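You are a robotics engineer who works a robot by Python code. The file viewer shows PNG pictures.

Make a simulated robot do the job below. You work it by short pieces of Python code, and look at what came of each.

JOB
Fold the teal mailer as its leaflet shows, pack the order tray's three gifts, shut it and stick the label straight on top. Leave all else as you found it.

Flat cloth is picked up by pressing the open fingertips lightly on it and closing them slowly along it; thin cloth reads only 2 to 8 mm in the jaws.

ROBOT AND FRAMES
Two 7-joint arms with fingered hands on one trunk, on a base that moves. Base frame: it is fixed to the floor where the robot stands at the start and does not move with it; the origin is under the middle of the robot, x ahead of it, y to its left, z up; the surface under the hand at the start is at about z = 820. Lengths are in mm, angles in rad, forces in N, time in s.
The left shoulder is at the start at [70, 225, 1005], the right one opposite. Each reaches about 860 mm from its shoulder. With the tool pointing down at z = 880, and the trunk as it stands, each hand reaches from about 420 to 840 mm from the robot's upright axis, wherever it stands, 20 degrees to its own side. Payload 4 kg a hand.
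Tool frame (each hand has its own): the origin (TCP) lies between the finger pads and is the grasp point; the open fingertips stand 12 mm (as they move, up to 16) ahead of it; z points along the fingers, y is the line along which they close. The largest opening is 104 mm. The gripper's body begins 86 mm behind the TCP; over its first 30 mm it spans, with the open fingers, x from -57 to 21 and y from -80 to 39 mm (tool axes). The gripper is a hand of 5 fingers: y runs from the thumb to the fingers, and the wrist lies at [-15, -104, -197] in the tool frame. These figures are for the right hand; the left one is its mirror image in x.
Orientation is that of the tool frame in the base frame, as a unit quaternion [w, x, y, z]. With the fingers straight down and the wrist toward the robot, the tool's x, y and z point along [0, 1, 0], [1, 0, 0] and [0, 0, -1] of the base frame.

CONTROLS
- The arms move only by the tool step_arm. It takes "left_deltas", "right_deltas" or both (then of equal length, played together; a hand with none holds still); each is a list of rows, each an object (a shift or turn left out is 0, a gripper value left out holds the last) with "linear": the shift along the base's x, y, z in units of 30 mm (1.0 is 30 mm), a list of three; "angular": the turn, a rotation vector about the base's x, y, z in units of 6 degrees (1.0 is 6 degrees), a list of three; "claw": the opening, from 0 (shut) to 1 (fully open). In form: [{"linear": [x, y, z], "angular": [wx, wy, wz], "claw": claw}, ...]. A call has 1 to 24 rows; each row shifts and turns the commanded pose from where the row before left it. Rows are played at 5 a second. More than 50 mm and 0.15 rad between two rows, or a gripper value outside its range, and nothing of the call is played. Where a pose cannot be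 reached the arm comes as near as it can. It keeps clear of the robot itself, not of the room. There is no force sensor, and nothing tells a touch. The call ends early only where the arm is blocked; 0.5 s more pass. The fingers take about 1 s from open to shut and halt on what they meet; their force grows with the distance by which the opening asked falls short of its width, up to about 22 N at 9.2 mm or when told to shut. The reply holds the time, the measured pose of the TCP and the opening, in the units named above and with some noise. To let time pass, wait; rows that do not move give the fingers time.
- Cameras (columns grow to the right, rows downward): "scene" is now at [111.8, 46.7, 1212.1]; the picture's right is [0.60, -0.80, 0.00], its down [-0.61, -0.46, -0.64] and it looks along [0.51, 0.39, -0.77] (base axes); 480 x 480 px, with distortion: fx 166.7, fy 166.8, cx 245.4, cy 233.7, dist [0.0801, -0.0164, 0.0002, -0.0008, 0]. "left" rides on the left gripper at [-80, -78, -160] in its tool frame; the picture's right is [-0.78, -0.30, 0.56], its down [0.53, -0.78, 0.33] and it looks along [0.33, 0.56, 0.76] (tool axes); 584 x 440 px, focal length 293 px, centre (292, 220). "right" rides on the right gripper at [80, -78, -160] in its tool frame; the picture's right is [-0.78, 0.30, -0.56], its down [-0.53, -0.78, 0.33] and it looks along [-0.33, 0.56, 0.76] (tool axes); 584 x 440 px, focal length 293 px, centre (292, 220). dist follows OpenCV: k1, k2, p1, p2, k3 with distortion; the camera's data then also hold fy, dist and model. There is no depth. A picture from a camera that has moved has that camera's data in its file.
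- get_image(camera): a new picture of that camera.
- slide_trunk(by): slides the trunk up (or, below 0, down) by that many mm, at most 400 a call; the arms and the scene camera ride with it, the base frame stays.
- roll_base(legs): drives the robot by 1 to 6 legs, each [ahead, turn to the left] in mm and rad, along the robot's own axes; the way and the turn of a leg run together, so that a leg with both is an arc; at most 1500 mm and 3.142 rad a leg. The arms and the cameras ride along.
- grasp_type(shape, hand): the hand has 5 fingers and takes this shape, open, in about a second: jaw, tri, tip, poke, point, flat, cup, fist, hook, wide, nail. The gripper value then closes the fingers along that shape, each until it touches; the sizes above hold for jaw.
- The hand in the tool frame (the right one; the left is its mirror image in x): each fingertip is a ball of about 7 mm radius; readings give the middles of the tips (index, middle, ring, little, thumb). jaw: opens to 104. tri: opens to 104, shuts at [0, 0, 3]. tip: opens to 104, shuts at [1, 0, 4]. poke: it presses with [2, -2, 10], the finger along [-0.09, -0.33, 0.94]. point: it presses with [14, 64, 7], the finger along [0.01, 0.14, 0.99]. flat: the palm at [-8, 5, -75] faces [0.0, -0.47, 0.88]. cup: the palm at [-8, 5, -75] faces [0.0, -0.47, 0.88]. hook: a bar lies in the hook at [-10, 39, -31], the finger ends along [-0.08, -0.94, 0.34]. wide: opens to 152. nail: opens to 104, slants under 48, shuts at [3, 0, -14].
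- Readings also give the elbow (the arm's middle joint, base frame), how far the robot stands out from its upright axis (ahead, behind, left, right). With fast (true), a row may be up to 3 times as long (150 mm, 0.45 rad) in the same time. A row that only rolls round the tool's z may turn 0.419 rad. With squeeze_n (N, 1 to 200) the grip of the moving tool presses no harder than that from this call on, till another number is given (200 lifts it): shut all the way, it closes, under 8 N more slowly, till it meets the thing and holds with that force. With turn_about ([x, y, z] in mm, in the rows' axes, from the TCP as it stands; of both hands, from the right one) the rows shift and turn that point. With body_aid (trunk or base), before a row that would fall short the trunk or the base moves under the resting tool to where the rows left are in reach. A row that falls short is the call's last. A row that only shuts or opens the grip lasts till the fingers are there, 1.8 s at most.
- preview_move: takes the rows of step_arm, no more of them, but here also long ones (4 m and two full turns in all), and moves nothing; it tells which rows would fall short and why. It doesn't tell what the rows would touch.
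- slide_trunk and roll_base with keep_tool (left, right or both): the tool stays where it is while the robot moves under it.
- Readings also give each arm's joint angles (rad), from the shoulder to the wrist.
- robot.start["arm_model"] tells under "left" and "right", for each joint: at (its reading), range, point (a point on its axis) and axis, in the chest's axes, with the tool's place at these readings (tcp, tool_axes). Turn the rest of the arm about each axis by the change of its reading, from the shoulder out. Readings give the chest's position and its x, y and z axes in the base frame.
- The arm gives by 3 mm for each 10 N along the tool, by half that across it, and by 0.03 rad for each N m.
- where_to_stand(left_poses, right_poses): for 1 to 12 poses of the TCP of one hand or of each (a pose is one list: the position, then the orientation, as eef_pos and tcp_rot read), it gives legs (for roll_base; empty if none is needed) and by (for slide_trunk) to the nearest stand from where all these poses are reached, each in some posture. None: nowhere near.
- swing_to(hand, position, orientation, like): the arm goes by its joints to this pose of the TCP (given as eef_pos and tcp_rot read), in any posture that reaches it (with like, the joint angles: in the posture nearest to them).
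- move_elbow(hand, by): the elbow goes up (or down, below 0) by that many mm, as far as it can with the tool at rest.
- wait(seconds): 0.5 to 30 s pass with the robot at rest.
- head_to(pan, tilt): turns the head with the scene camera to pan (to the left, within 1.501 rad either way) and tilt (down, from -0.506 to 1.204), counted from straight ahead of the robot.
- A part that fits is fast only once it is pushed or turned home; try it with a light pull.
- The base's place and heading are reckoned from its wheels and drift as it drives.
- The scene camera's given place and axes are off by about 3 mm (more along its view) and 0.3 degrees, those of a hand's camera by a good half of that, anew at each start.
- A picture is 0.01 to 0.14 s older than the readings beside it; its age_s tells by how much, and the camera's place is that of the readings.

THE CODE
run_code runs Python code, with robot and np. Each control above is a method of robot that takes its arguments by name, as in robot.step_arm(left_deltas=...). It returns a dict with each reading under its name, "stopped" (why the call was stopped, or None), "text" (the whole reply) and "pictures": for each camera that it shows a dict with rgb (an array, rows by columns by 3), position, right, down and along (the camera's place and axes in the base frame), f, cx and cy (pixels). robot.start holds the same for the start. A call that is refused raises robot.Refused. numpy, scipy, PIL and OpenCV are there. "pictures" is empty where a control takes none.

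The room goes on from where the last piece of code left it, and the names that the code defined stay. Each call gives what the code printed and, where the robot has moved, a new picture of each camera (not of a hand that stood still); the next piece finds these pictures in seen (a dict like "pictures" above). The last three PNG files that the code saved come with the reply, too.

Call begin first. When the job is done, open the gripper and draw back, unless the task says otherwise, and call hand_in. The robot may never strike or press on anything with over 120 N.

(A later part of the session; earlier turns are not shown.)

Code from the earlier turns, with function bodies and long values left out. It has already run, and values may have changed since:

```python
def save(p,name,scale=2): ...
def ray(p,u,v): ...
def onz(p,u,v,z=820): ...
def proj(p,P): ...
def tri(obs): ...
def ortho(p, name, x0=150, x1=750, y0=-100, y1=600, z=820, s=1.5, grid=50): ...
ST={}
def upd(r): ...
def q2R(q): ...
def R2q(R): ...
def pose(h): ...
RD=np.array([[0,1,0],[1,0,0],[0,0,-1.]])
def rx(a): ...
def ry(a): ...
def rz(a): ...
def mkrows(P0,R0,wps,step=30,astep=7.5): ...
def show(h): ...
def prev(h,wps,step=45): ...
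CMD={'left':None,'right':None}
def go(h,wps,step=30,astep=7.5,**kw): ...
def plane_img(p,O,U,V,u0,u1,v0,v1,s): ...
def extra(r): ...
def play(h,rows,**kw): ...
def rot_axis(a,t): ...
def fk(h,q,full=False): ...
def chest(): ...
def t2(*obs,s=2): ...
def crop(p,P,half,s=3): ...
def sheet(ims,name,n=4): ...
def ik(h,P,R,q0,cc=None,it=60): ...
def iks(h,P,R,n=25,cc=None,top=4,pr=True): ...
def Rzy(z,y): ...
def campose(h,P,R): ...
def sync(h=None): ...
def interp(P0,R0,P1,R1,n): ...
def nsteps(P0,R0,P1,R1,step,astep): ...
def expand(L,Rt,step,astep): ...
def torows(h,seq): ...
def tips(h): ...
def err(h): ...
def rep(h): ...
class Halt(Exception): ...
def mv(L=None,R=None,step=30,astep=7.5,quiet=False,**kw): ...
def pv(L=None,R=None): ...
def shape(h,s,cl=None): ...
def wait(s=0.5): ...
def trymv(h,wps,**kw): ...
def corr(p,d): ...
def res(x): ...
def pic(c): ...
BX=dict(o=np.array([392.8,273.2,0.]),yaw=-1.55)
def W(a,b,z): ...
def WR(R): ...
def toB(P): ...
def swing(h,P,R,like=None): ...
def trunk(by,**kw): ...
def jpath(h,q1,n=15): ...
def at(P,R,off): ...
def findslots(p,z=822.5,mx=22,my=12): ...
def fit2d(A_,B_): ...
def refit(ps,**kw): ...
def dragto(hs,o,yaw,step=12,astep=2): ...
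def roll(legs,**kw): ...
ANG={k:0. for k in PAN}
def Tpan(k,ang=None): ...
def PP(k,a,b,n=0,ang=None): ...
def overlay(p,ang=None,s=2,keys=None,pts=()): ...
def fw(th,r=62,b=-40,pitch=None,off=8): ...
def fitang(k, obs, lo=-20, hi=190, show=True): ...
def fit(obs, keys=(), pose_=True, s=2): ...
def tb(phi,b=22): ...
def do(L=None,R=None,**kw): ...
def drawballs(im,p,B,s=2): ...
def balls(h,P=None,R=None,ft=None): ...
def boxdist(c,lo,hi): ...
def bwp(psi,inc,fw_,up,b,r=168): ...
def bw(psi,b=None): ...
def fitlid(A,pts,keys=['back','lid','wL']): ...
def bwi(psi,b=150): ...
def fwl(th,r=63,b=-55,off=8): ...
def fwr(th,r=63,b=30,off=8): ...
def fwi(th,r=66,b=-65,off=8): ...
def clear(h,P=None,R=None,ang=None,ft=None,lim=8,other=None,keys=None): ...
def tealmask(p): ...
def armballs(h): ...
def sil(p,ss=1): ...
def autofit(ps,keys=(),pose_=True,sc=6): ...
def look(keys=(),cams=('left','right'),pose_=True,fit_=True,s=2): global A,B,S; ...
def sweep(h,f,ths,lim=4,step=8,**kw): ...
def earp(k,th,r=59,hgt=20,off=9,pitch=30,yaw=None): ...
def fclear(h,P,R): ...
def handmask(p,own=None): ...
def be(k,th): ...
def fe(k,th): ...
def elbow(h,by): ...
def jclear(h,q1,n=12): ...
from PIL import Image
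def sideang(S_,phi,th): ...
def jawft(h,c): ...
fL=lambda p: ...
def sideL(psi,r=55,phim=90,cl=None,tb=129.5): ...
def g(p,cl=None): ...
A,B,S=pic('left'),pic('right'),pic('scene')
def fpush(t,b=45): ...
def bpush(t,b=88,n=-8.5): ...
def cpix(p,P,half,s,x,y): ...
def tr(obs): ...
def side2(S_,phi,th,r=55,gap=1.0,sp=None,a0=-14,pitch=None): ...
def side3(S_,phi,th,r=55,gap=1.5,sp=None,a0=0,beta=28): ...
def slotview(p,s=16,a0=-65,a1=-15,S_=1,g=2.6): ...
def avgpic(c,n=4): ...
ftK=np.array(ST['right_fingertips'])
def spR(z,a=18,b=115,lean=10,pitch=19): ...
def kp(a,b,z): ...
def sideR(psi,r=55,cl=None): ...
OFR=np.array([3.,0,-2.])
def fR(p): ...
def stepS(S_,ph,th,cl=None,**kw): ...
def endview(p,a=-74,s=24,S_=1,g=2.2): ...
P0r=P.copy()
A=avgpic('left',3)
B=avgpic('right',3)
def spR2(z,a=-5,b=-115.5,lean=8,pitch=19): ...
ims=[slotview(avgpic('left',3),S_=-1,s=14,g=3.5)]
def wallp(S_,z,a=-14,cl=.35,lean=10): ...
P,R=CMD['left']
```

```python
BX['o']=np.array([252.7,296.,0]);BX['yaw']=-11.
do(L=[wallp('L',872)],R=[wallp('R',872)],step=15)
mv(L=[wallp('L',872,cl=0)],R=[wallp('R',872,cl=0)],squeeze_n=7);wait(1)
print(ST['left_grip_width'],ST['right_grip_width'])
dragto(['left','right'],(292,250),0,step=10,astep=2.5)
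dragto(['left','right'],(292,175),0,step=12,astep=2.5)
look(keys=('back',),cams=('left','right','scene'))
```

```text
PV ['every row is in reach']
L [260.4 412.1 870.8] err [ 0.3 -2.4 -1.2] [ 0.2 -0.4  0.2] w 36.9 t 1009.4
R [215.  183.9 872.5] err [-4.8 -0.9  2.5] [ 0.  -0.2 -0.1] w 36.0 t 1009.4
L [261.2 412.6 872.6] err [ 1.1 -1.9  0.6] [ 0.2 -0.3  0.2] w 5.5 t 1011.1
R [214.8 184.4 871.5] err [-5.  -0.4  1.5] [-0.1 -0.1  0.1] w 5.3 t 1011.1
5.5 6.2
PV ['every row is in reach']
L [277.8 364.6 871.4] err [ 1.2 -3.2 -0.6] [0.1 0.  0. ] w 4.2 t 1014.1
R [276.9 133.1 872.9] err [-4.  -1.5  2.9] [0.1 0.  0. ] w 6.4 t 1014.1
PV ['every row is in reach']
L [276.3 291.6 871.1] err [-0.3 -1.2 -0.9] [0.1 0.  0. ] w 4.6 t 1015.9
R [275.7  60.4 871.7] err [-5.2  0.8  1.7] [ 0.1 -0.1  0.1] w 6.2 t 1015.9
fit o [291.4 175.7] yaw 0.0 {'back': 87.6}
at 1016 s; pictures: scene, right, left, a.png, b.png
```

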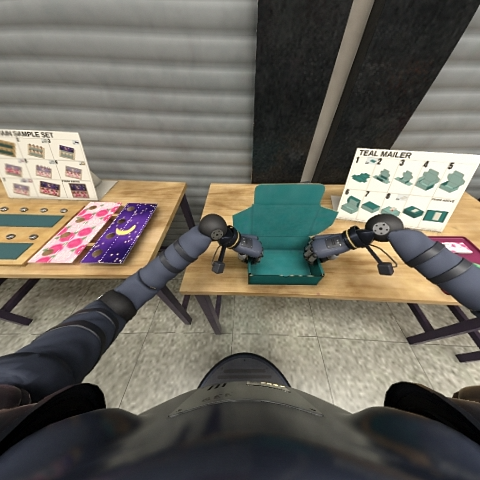

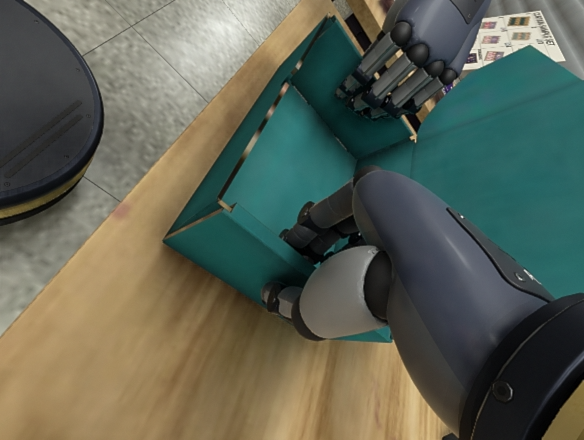

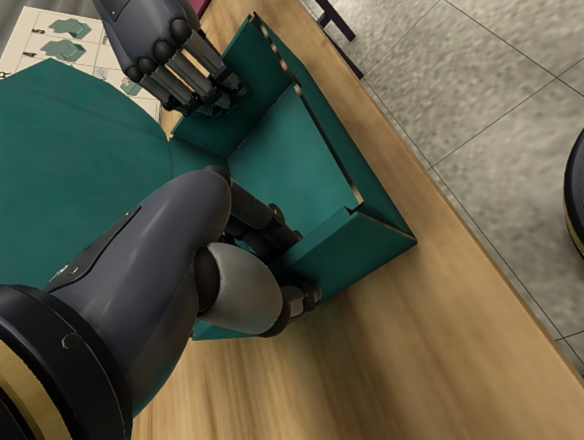

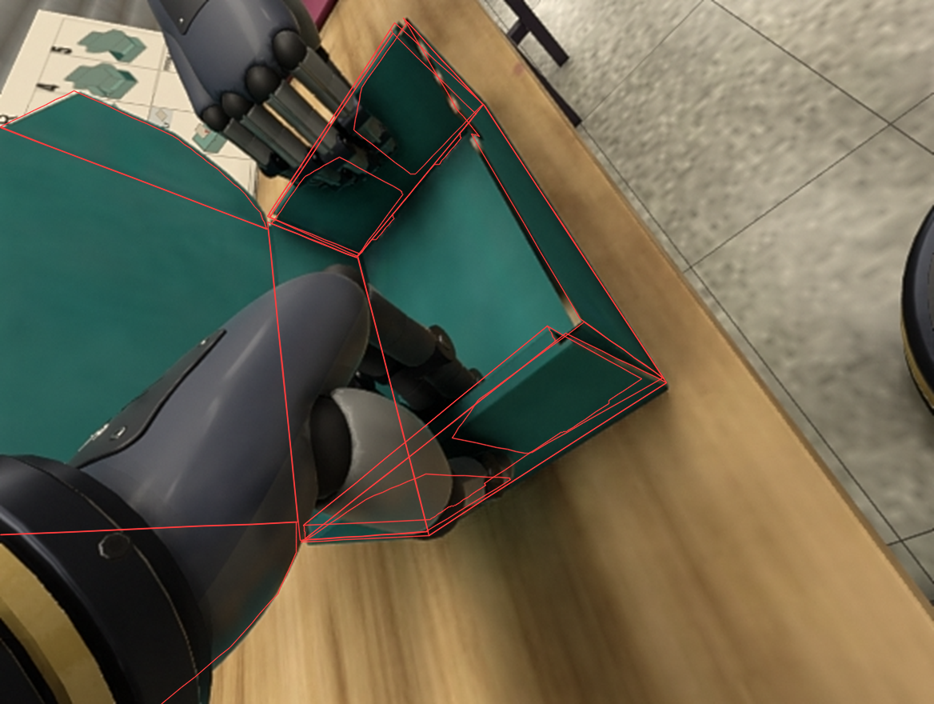

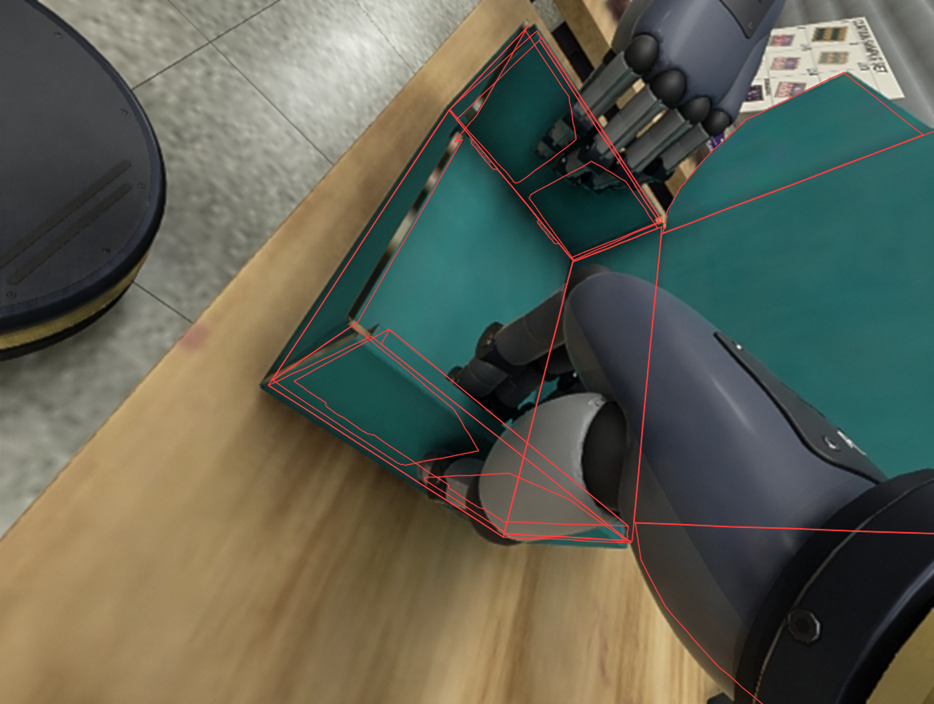

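```python
mv(L=[wallp('L',872,cl=.35)],R=[wallp('R',872,cl=.35)],squeeze_n=200,quiet=True)
do(L=[wallp('L',935),(np.array([220,450,940.]),rz(-80)@ry(-10)@RD,.35)],R=[wallp('R',935),(np.array([220,130,940.]),rz(80)@ry(-10)@RD,.35)],step=20)
trunk(90)
print(ST['left_elbow'],ST['right_elbow'],ST['stands out'])
roll([[0,0.6],[-290,0],[0,-0.6],[235,0]])
print(ST['left_elbow'],ST['right_elbow']);rep('left');rep('right')
look(keys=('back',),cams=('left','right','scene'));save(S,'s.png',2)
```

```text
PV ['every row is in reach']
L [220.8 448.7 941.2] err [ 0.8 -1.3  1.2] [-0. -0.  0.] w 37.7 t 1020.4
R [215.6 130.4 943. ] err [-4.4  0.4  3. ] [-0.4 -0.   0.2] w 37.3 t 1020.4
[5.8, 756.6, 1047.7] [-23.1, -208.5, 1149.6] [459.0, 270.0, 523.0, 600.0]
base [-180.3, 148.2, -0.005]
[-1.1, 594.3, 1048.0] [-25.8, -370.9, 1152.0]
L [ 216.2  287.3 1030.4] err [0. 0. 0.] [0. 0. 0.] w 37.7 t 1030.2
R [ 210.5  -29.5 1032.3] err [0. 0. 0.] [0. 0. 0.] w 37.3 t 1030.2
fit o [293.8 183.5] yaw -0.3 {'back': 88.5}
at 1030 s; pictures: scene, right, left, a.png, b.png, s.png
```

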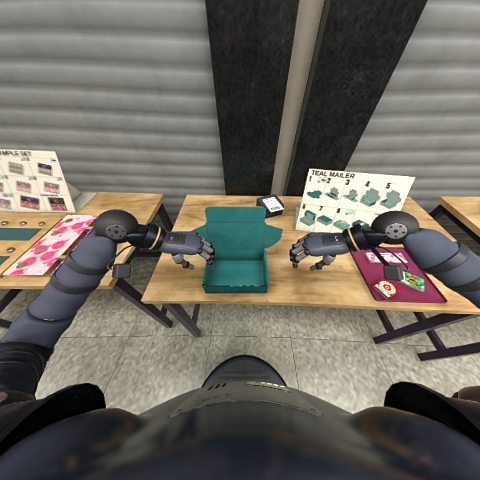

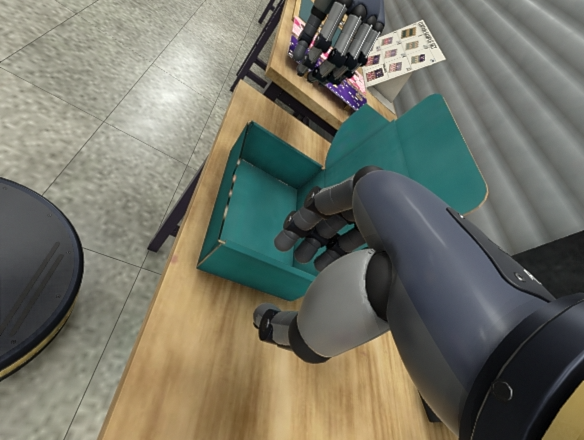

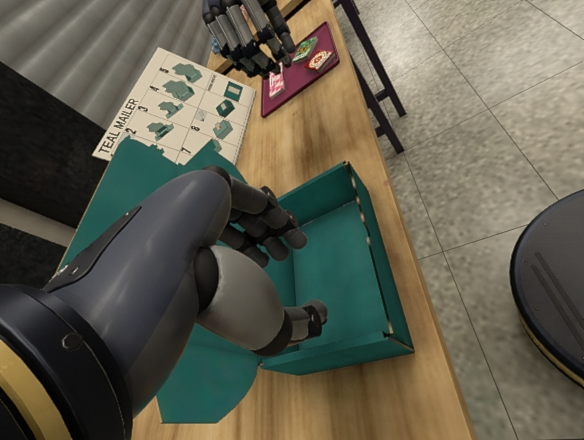

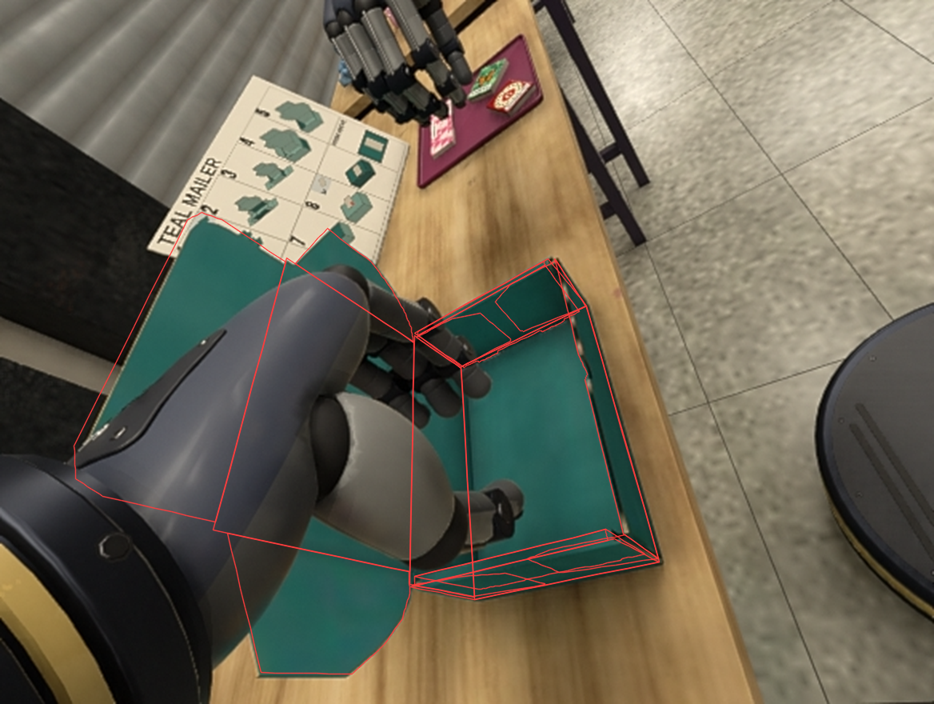

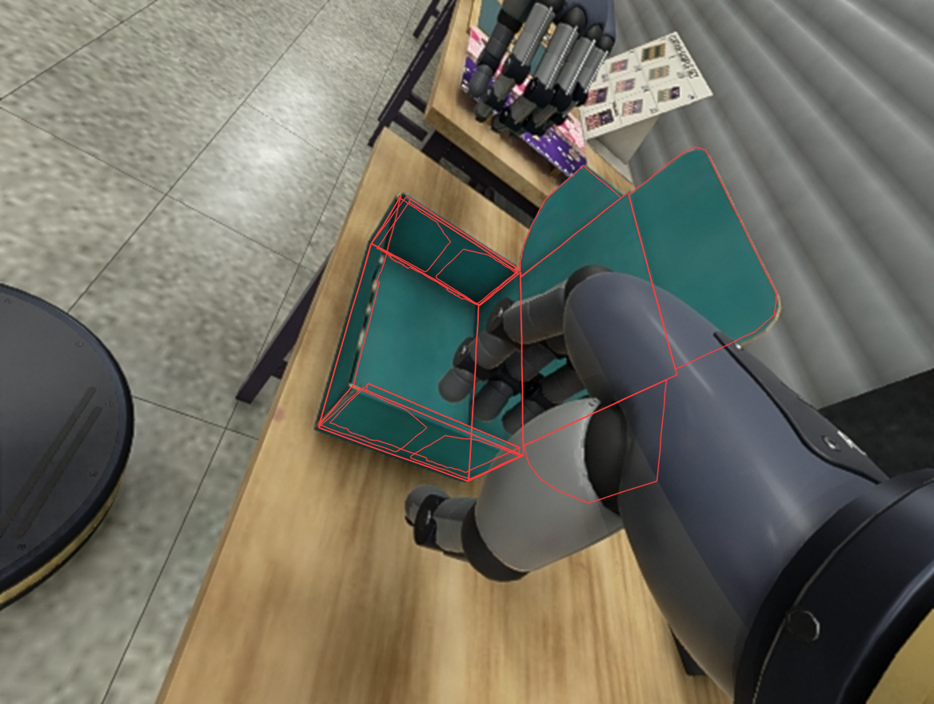

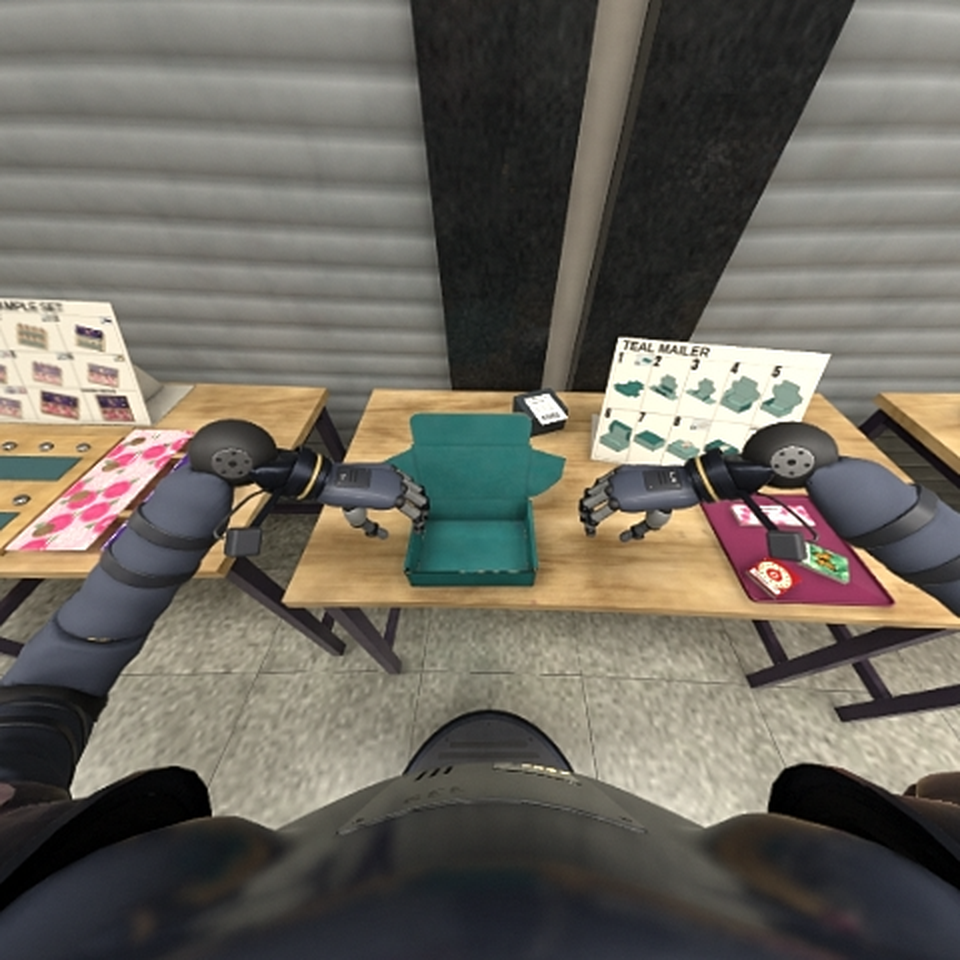

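```python
trunk(-90)
Rv=rz(0)@ry(-35)@RD
Pv=np.array([380,-400,950.])
c=campose('right',Pv,Rv)
for X in ([465,-135,820],[450,-575,820],[645,-135,1068],[630,-575,1068]): print(proj(c,np.array(X,float)).round())
print(clear('right',Pv,Rv,lim=30),fclear('right',Pv,Rv))
do(R=[(np.array([290,-250,960.]),rz(40)@ry(-20)@RD,0.0),(Pv,Rv,0.0)])
B=avgpic('right',3)
U=np.array([-15,-440,0.]);U/=np.linalg.norm(U);V=np.array([180,-6,248.]);V/=np.linalg.norm(V)
Image.fromarray(plane_img(B,np.array([465,-130,820.]),U,V,-20,460,-10,320,3)).save('c.png');save(B,'b.png',1.6)
```

```text
[-107.  152.]
[330. 378.]
[142. -77.]
[418. 173.]
[] ('fore: leaf 318 zmin 1006', array([ 2.2,  1.6, -2.5,  1.6,  2.2,  0. , -0.7]), np.float64(0.001))
PV ['every row is in reach']
R [ 379.8 -400.2  950.5] err [-0.2 -0.2  0.5] [ 0.1 -0.2  0.4] w 0.0 t 1036.2
at 1036 s; pictures: scene, right, left, c.png, b.png
```

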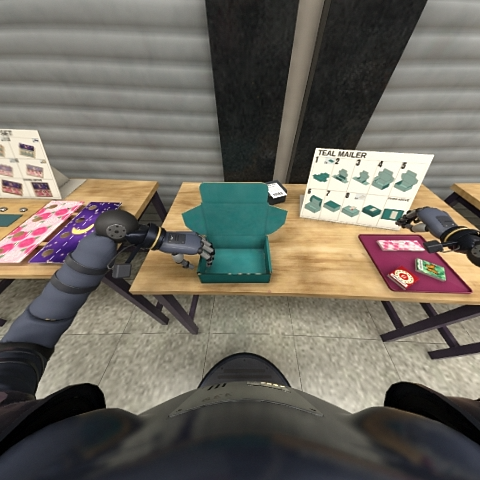

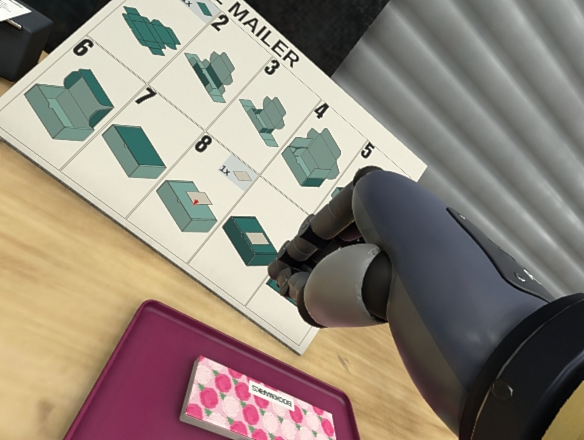

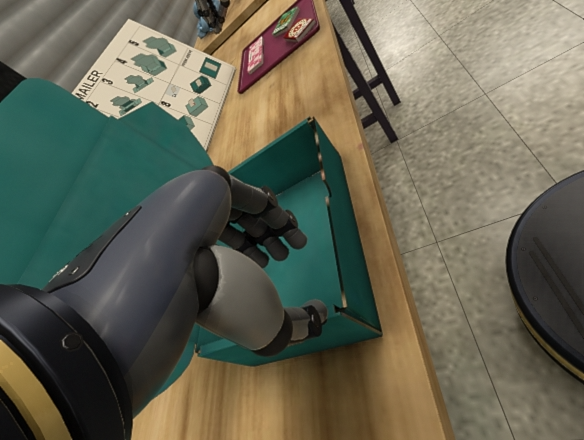

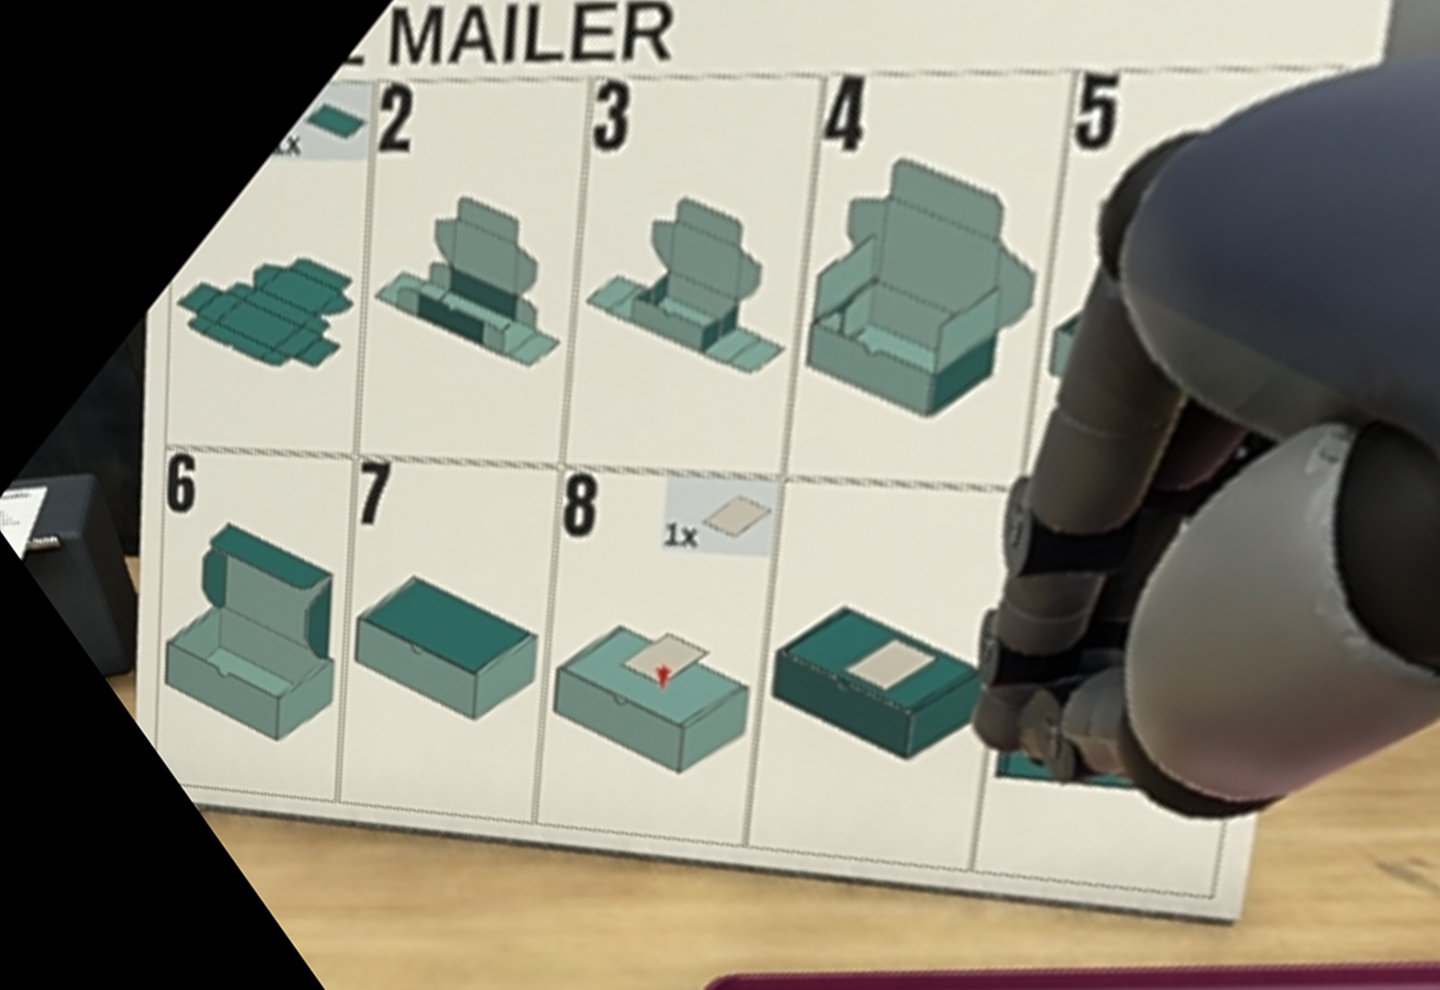

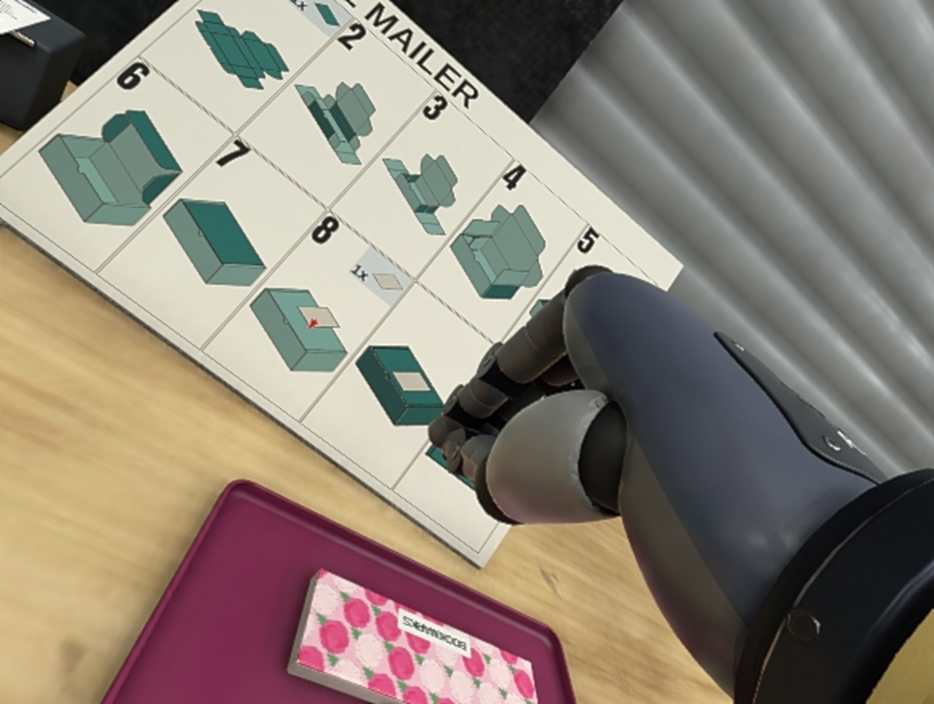

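```python
RhL=WR(ry(-6)@rz(-90)@RD)
do(L=[(W(-22,40,935),RhL,.6)],R=[(np.array([260,-200,1000.]),rz(20)@ry(-30)@RD,.3)])
look(keys=('back','lid','tuck','wL'),cams=('left','scene'))
def tuckp(t,b=-45,r=58,cl=0.,lead=None):
    a=dict(ANG);a['tuck']=t
    tilt=ANG['back']+ANG['lid']-90+t
    pitch=tilt+(np.interp(t,[0,40,95],[10,0,-18]) if lead is None else lead)
    R=WR(ry(-pitch)@RD)
    return at(PP('tuck',304+r,b,0,a),R,[0,0,3.5]),R,cl,a
q=np.array(ST['right_joint angles'])
oth=balls('left',W(-22,40,835),RhL,jawft('left',.6))
for t in (0,15,30,45,60,75,95):
    P,R,cl,a=tuckp(t);q,e,el=ik('right',P,R,q);print(t,P.round(),q.round(1),round(e,3),el.round(),[x for x in clear('right',P,R,a,jawft('right',.03),lim=12,other=oth) if x[2]!='tuck'][:3])
iks('right',*tuckp(0)[:2]);print(ST['right_joint angles'])
```

```text
PV ['every row is in reach']
L [272.5 223.3 935. ] err [ 0.5 -0.3  0. ] [0.  0.2 0.2] w 60.6 t 1038.5
R [ 258.7 -199.3  998.1] err [-1.3  0.7 -1.9] [-0.2 -0.2 -0.2] w 30.8 t 1038.5
fit o [295.1 185. ] yaw 0.1 {'back': 88.0, 'lid': -0.2, 'tuck': -0.8, 'wL': 19.9}
0 [ 383.  140. 1109.] [ 1.3  0.2 -0.9  1.8  0.5 -2.   1. ] 0.0 [ 207. -110. 1092.] []
15 [ 367.  140. 1107.] [ 1.2  0.2 -0.9  2.   0.3 -2.   1. ] 0.0 [ 200. -127. 1078.] []
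30 [ 352.  140. 1102.] [ 1.2  0.3 -1.1  2.2  0.1 -1.9  1.1] 0.0 [ 192. -143. 1065.] []
45 [ 340.  140. 1092.] [ 1.1  0.3 -1.2  2.2 -0.1 -1.9  1.2] 0.001 [ 184. -157. 1052.] []
60 [ 330.  140. 1080.] [ 1.1  0.3 -1.4  2.3 -0.4 -1.8  1.3] 0.0 [ 175. -168. 1041.] []
75 [ 323.  140. 1066.] [ 1.1  0.4 -1.6  2.3 -0.7 -1.8  1.4] 0.0 [ 166. -176. 1029.] []
95 [ 320.  140. 1045.] [ 1.   0.4 -1.7  2.1 -1.  -1.8  1.5] 0.0 [ 156. -181. 1014.] []
  m 0.55 [ 1.92  0.38 -1.63  1.81 -2.02  1.45 -1.68] el [ 186. -178. 1286.]
  m 0.35 [ 1.68  0.36 -1.36  1.81  0.95 -1.66  1.35] el [ 203. -174. 1219.]
  m 0.17 [ 1.46  0.29 -1.1   1.81  0.75 -1.83  1.19] el [ 211. -151. 1154.]
  m 0.14 [ 1.42  0.27 -1.05  1.81 -2.43  1.86 -1.99] el [ 211. -145. 1143.]
[-0.49, 0.873, 0.66, 2.335, 1.225, -0.841, -0.091]
at 1038 s; pictures: scene, right, left, a.png, b.png
```

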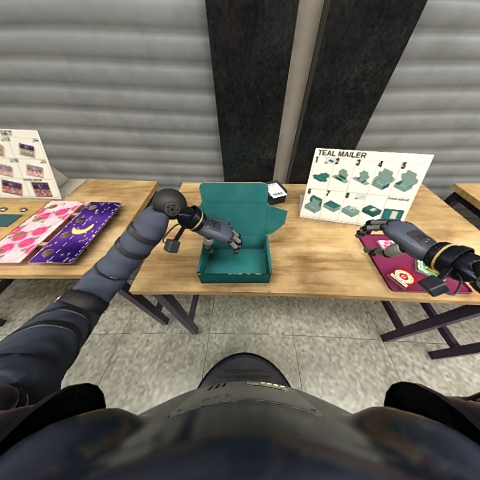

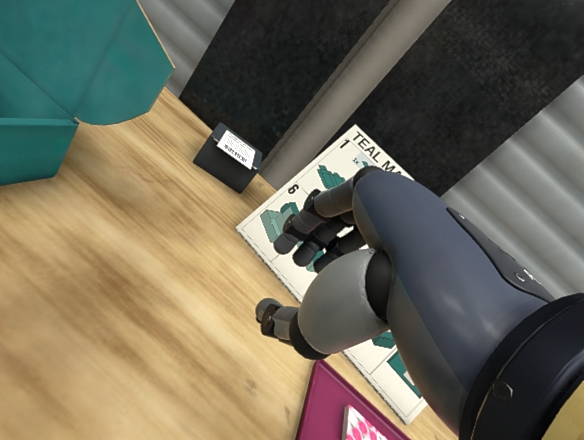

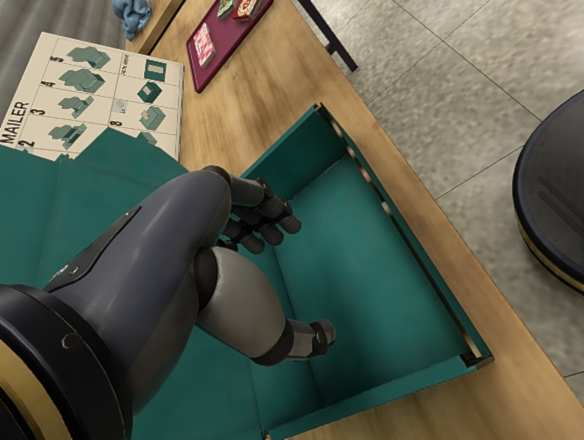

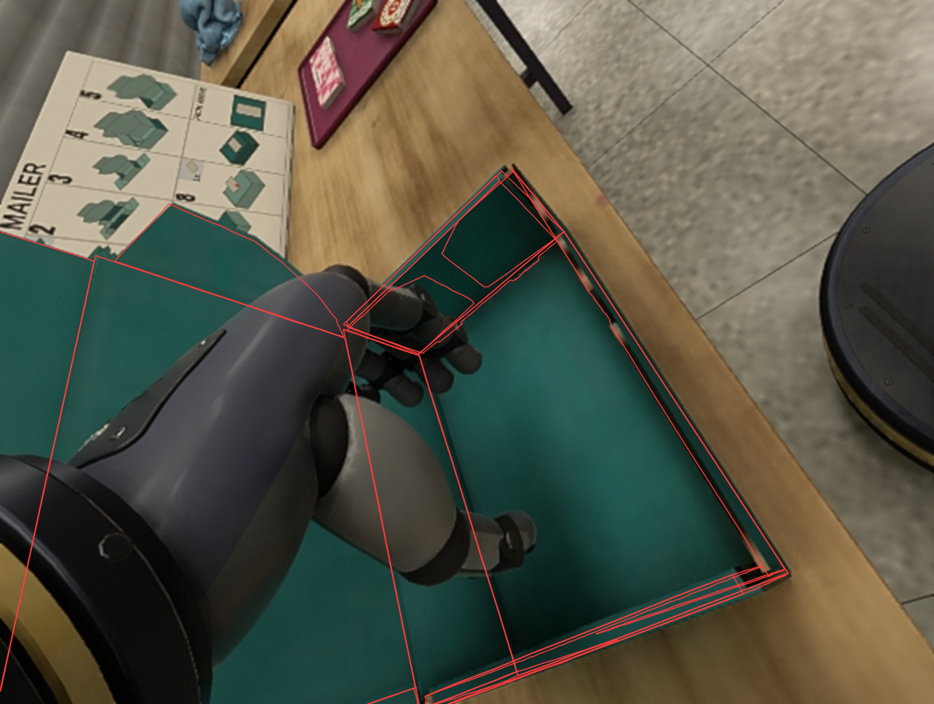

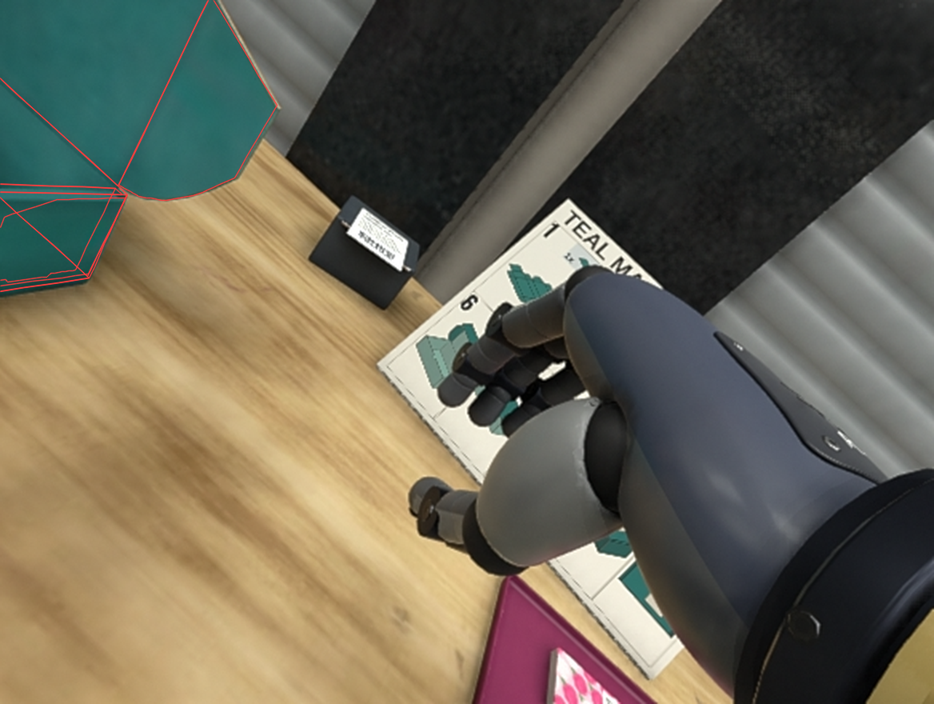

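```python
BX['o']=np.array([294.3,184.5,0]);BX['yaw']=0.;ANG.update(back=88,lid=0,tuck=0,wL=19,front=86)
P,R,_,_=tuckp(0)
w=[(np.array([320,-20,1150.]),rz(5)@ry(-20)@RD,.3),(P-R[:,2]*50,R,.3)]
do(R=w)
do(L=[(W(-22,40,850),RhL,.6),(W(-22,40,836),RhL,.6)],step=15)
mv(L=[(W(-22,40,827),RhL,.6)],step=6)
print(ST['right_joint angles'])
look(keys=('back','lid','tuck'),cams=('left','right','scene'))
pv(R=[tuckp(t)[:3] for t in (0,15,30,45,60,75,90)])
```

```text
PV ['every row is in reach']
R [ 376.1  140.8 1157.7] err [ 1.3  1.3 -0.6] [-0.2  0.1 -0.1] w 30.8 t 1042.1
PV ['every row is in reach']
L [271.4 223.5 834.8] err [-0.9 -1.  -1.2] [-0.1  0.2  0.2] w 60.6 t 1043.9
L [273.4 223.4 835.9] err [ 1.1 -1.1  8.9] [-0.7 -0.1  0.2] w 63.5 t 1044.8
[1.672, 0.305, -1.182, 1.761, 0.944, -1.803, 1.244]
fit o [292.9 185. ] yaw -0.5 {'back': 88.6, 'lid': -2.4, 'tuck': 2.5}
PV ['every row is in reach']
at 1045 s; pictures: scene, right, left, a.png, b.png
```

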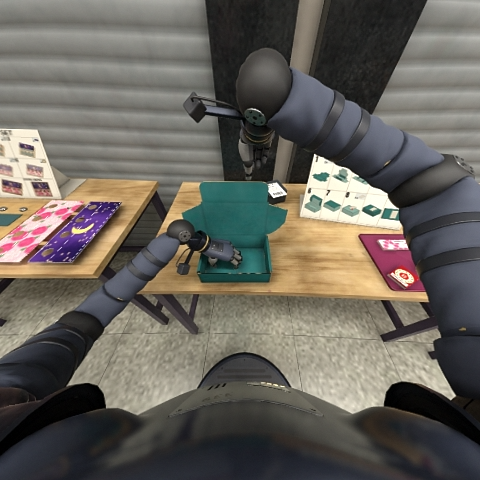

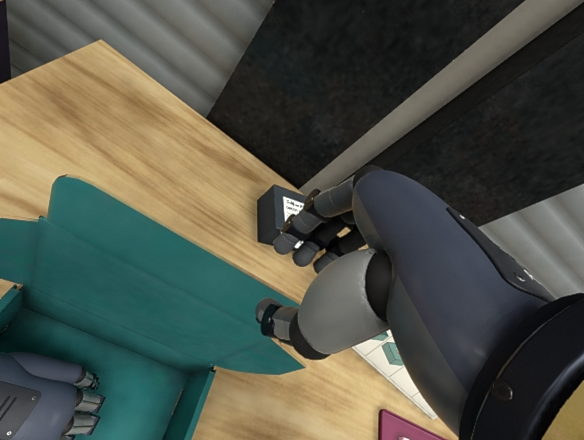

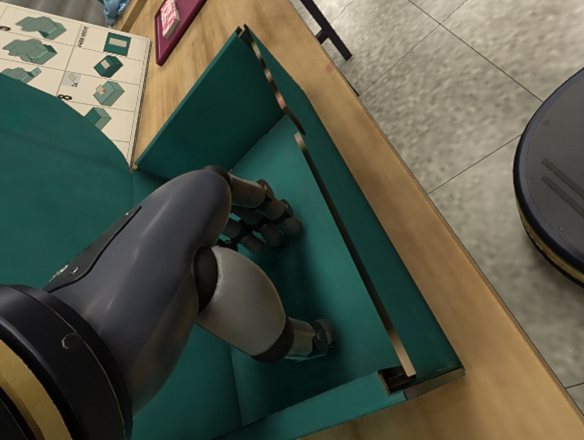

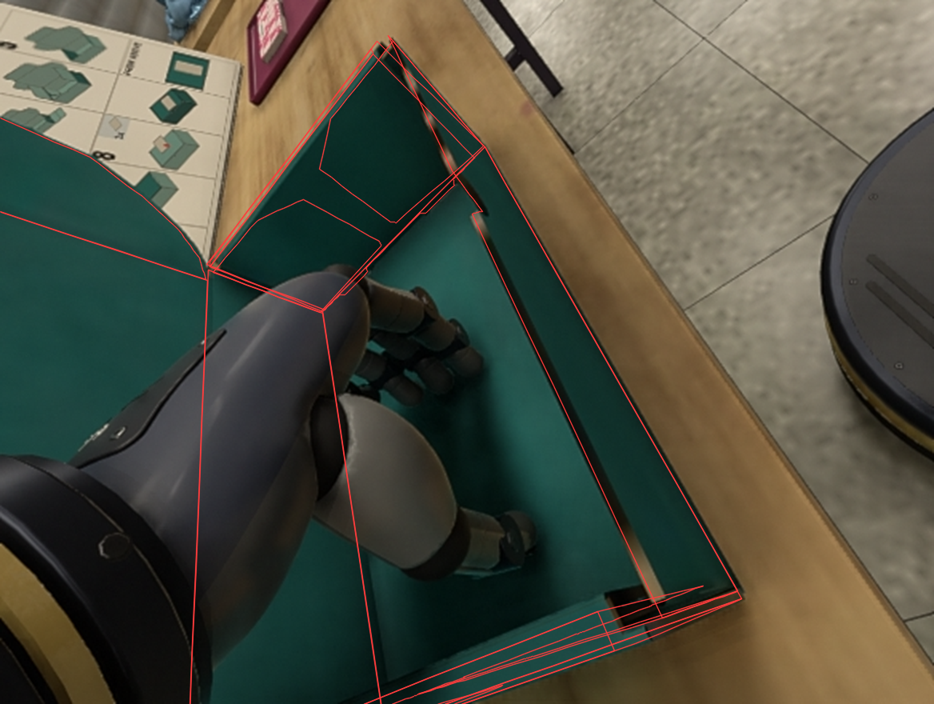

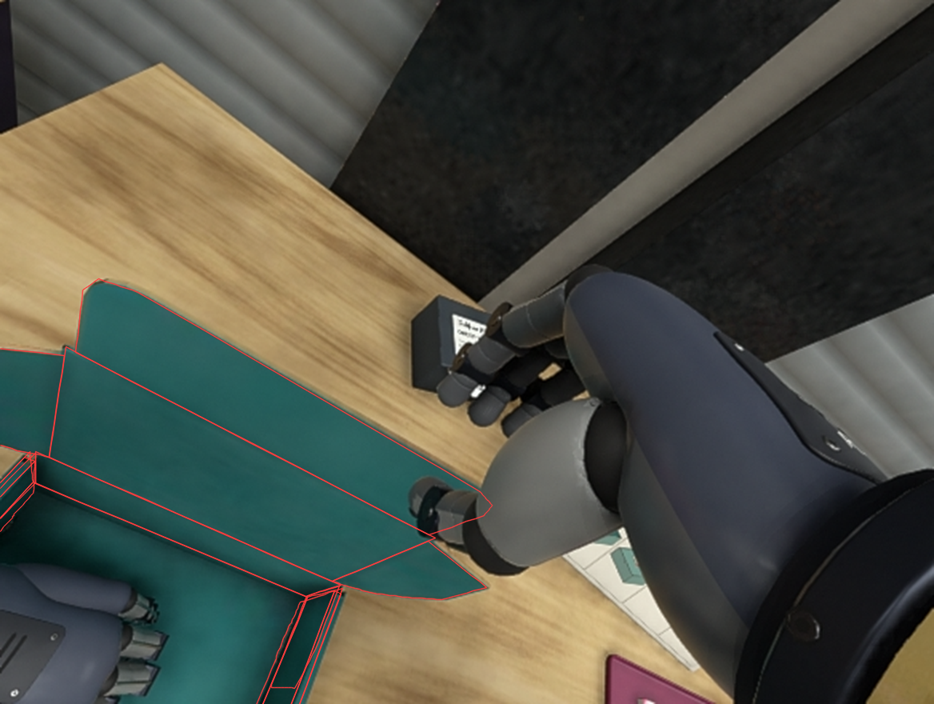

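```python
ANG.update(back=88.3,lid=-1,tuck=0)
P,R,_,_=tuckp(0)
mv(R=[(P,R,.3)],step=15)
mv(R=[(P,R,0)],squeeze_n=15);wait(.5);print(ST['right_grip_width'])
ft_=lambda t:tuckp(t)[:3]
sweep('right',ft_,[[7,15],[22,30],[37,45]],lim=7)
ANG['tuck']=45
look(keys=('lid','tuck'),cams=('left','right','scene'),pose_=False)
```

```text
R [ 382.9  140.1 1108.1] err [ 0.8  0.9 -0.6] [-0.1 -0.3  0.1] w 30.8 t 1046.8
R [ 382.6  140.1 1107.8] err [ 0.5  0.9 -0.9] [-0.2 -0.2  0.4] w 0.0 t 1048.9
0.0
[7, 15] [-0.8  0.9  1.6]; [22, 30] [-1.8  0.3  3.6]; [37, 45] [-2.8 -0.4  3.2]; 
fit o [292.9 185. ] yaw -0.5 {'lid': 2.6, 'tuck': 39.0}
at 1053 s; pictures: scene, right, left, a.png, b.png
```

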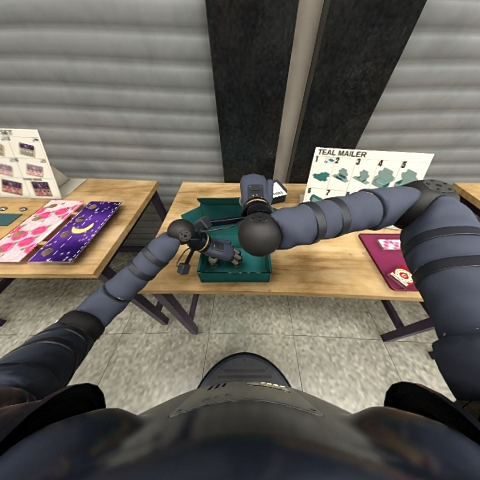

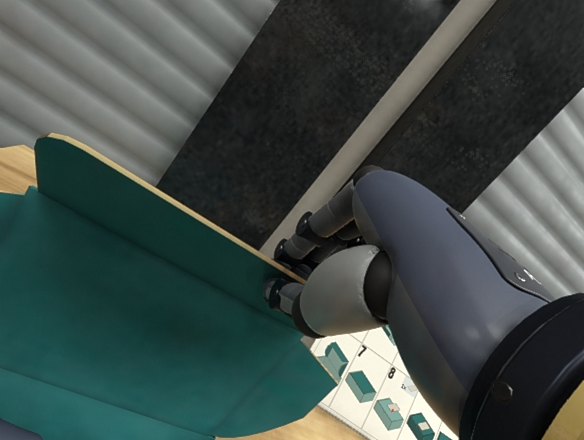

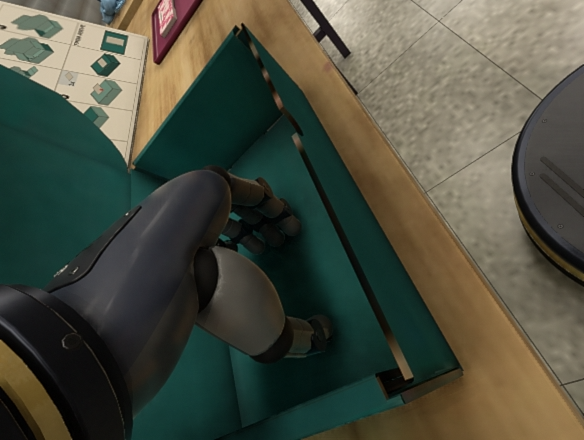

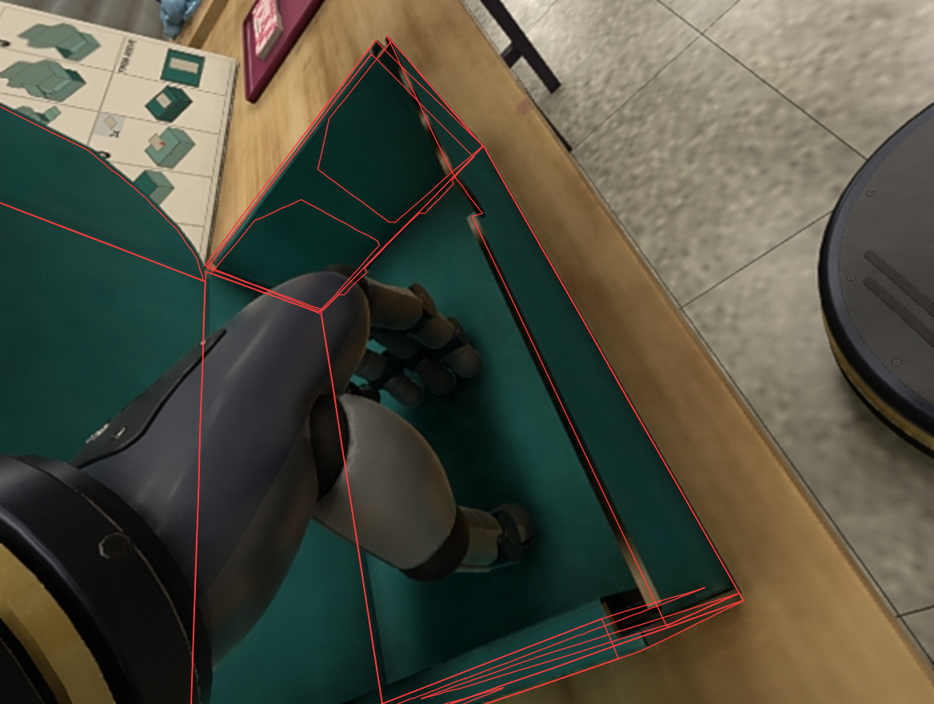

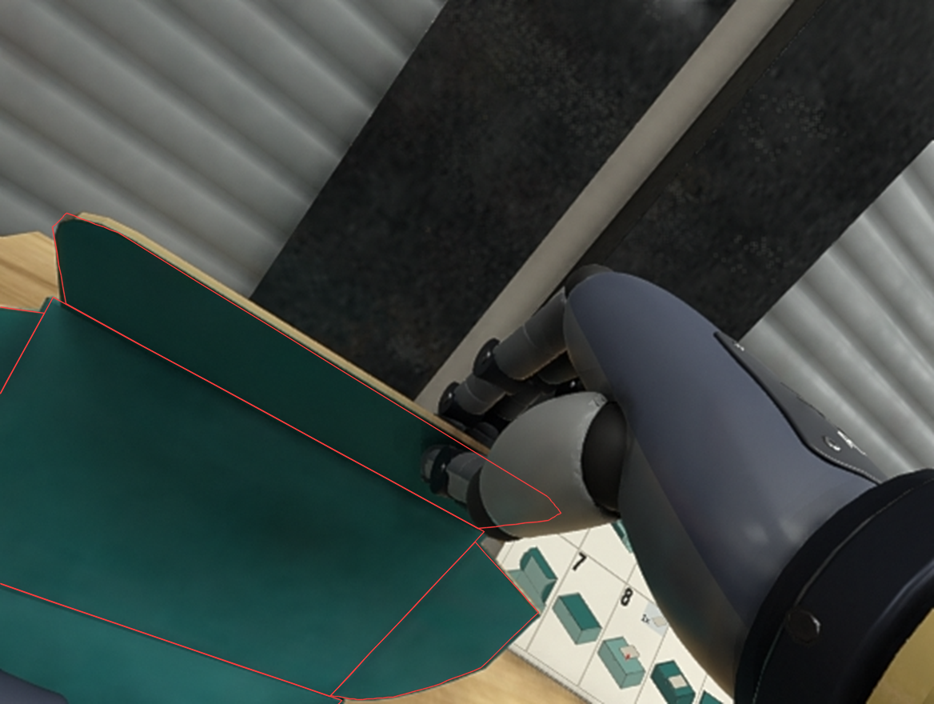

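```python
ANG.update(lid=-1)
sweep('right',ft_,[[52,60],[67,75],[82,90],[96]],lim=7)
ANG['tuck']=92
look(keys=('lid','tuck'),cams=('left','right','scene'),pose_=False)
```

```text
[52, 60] [-2.2  0.1  3.9]; [67, 75] [-1.  -0.9  3.8]; [82, 90] [-0.7 -0.6  2. ]; [96] [-1.1 -0.5  3. ]; 
fit o [292.9 185. ] yaw -0.5 {'lid': 1.3, 'tuck': 97.0}
at 1056 s; pictures: scene, right, a.png, b.png
```

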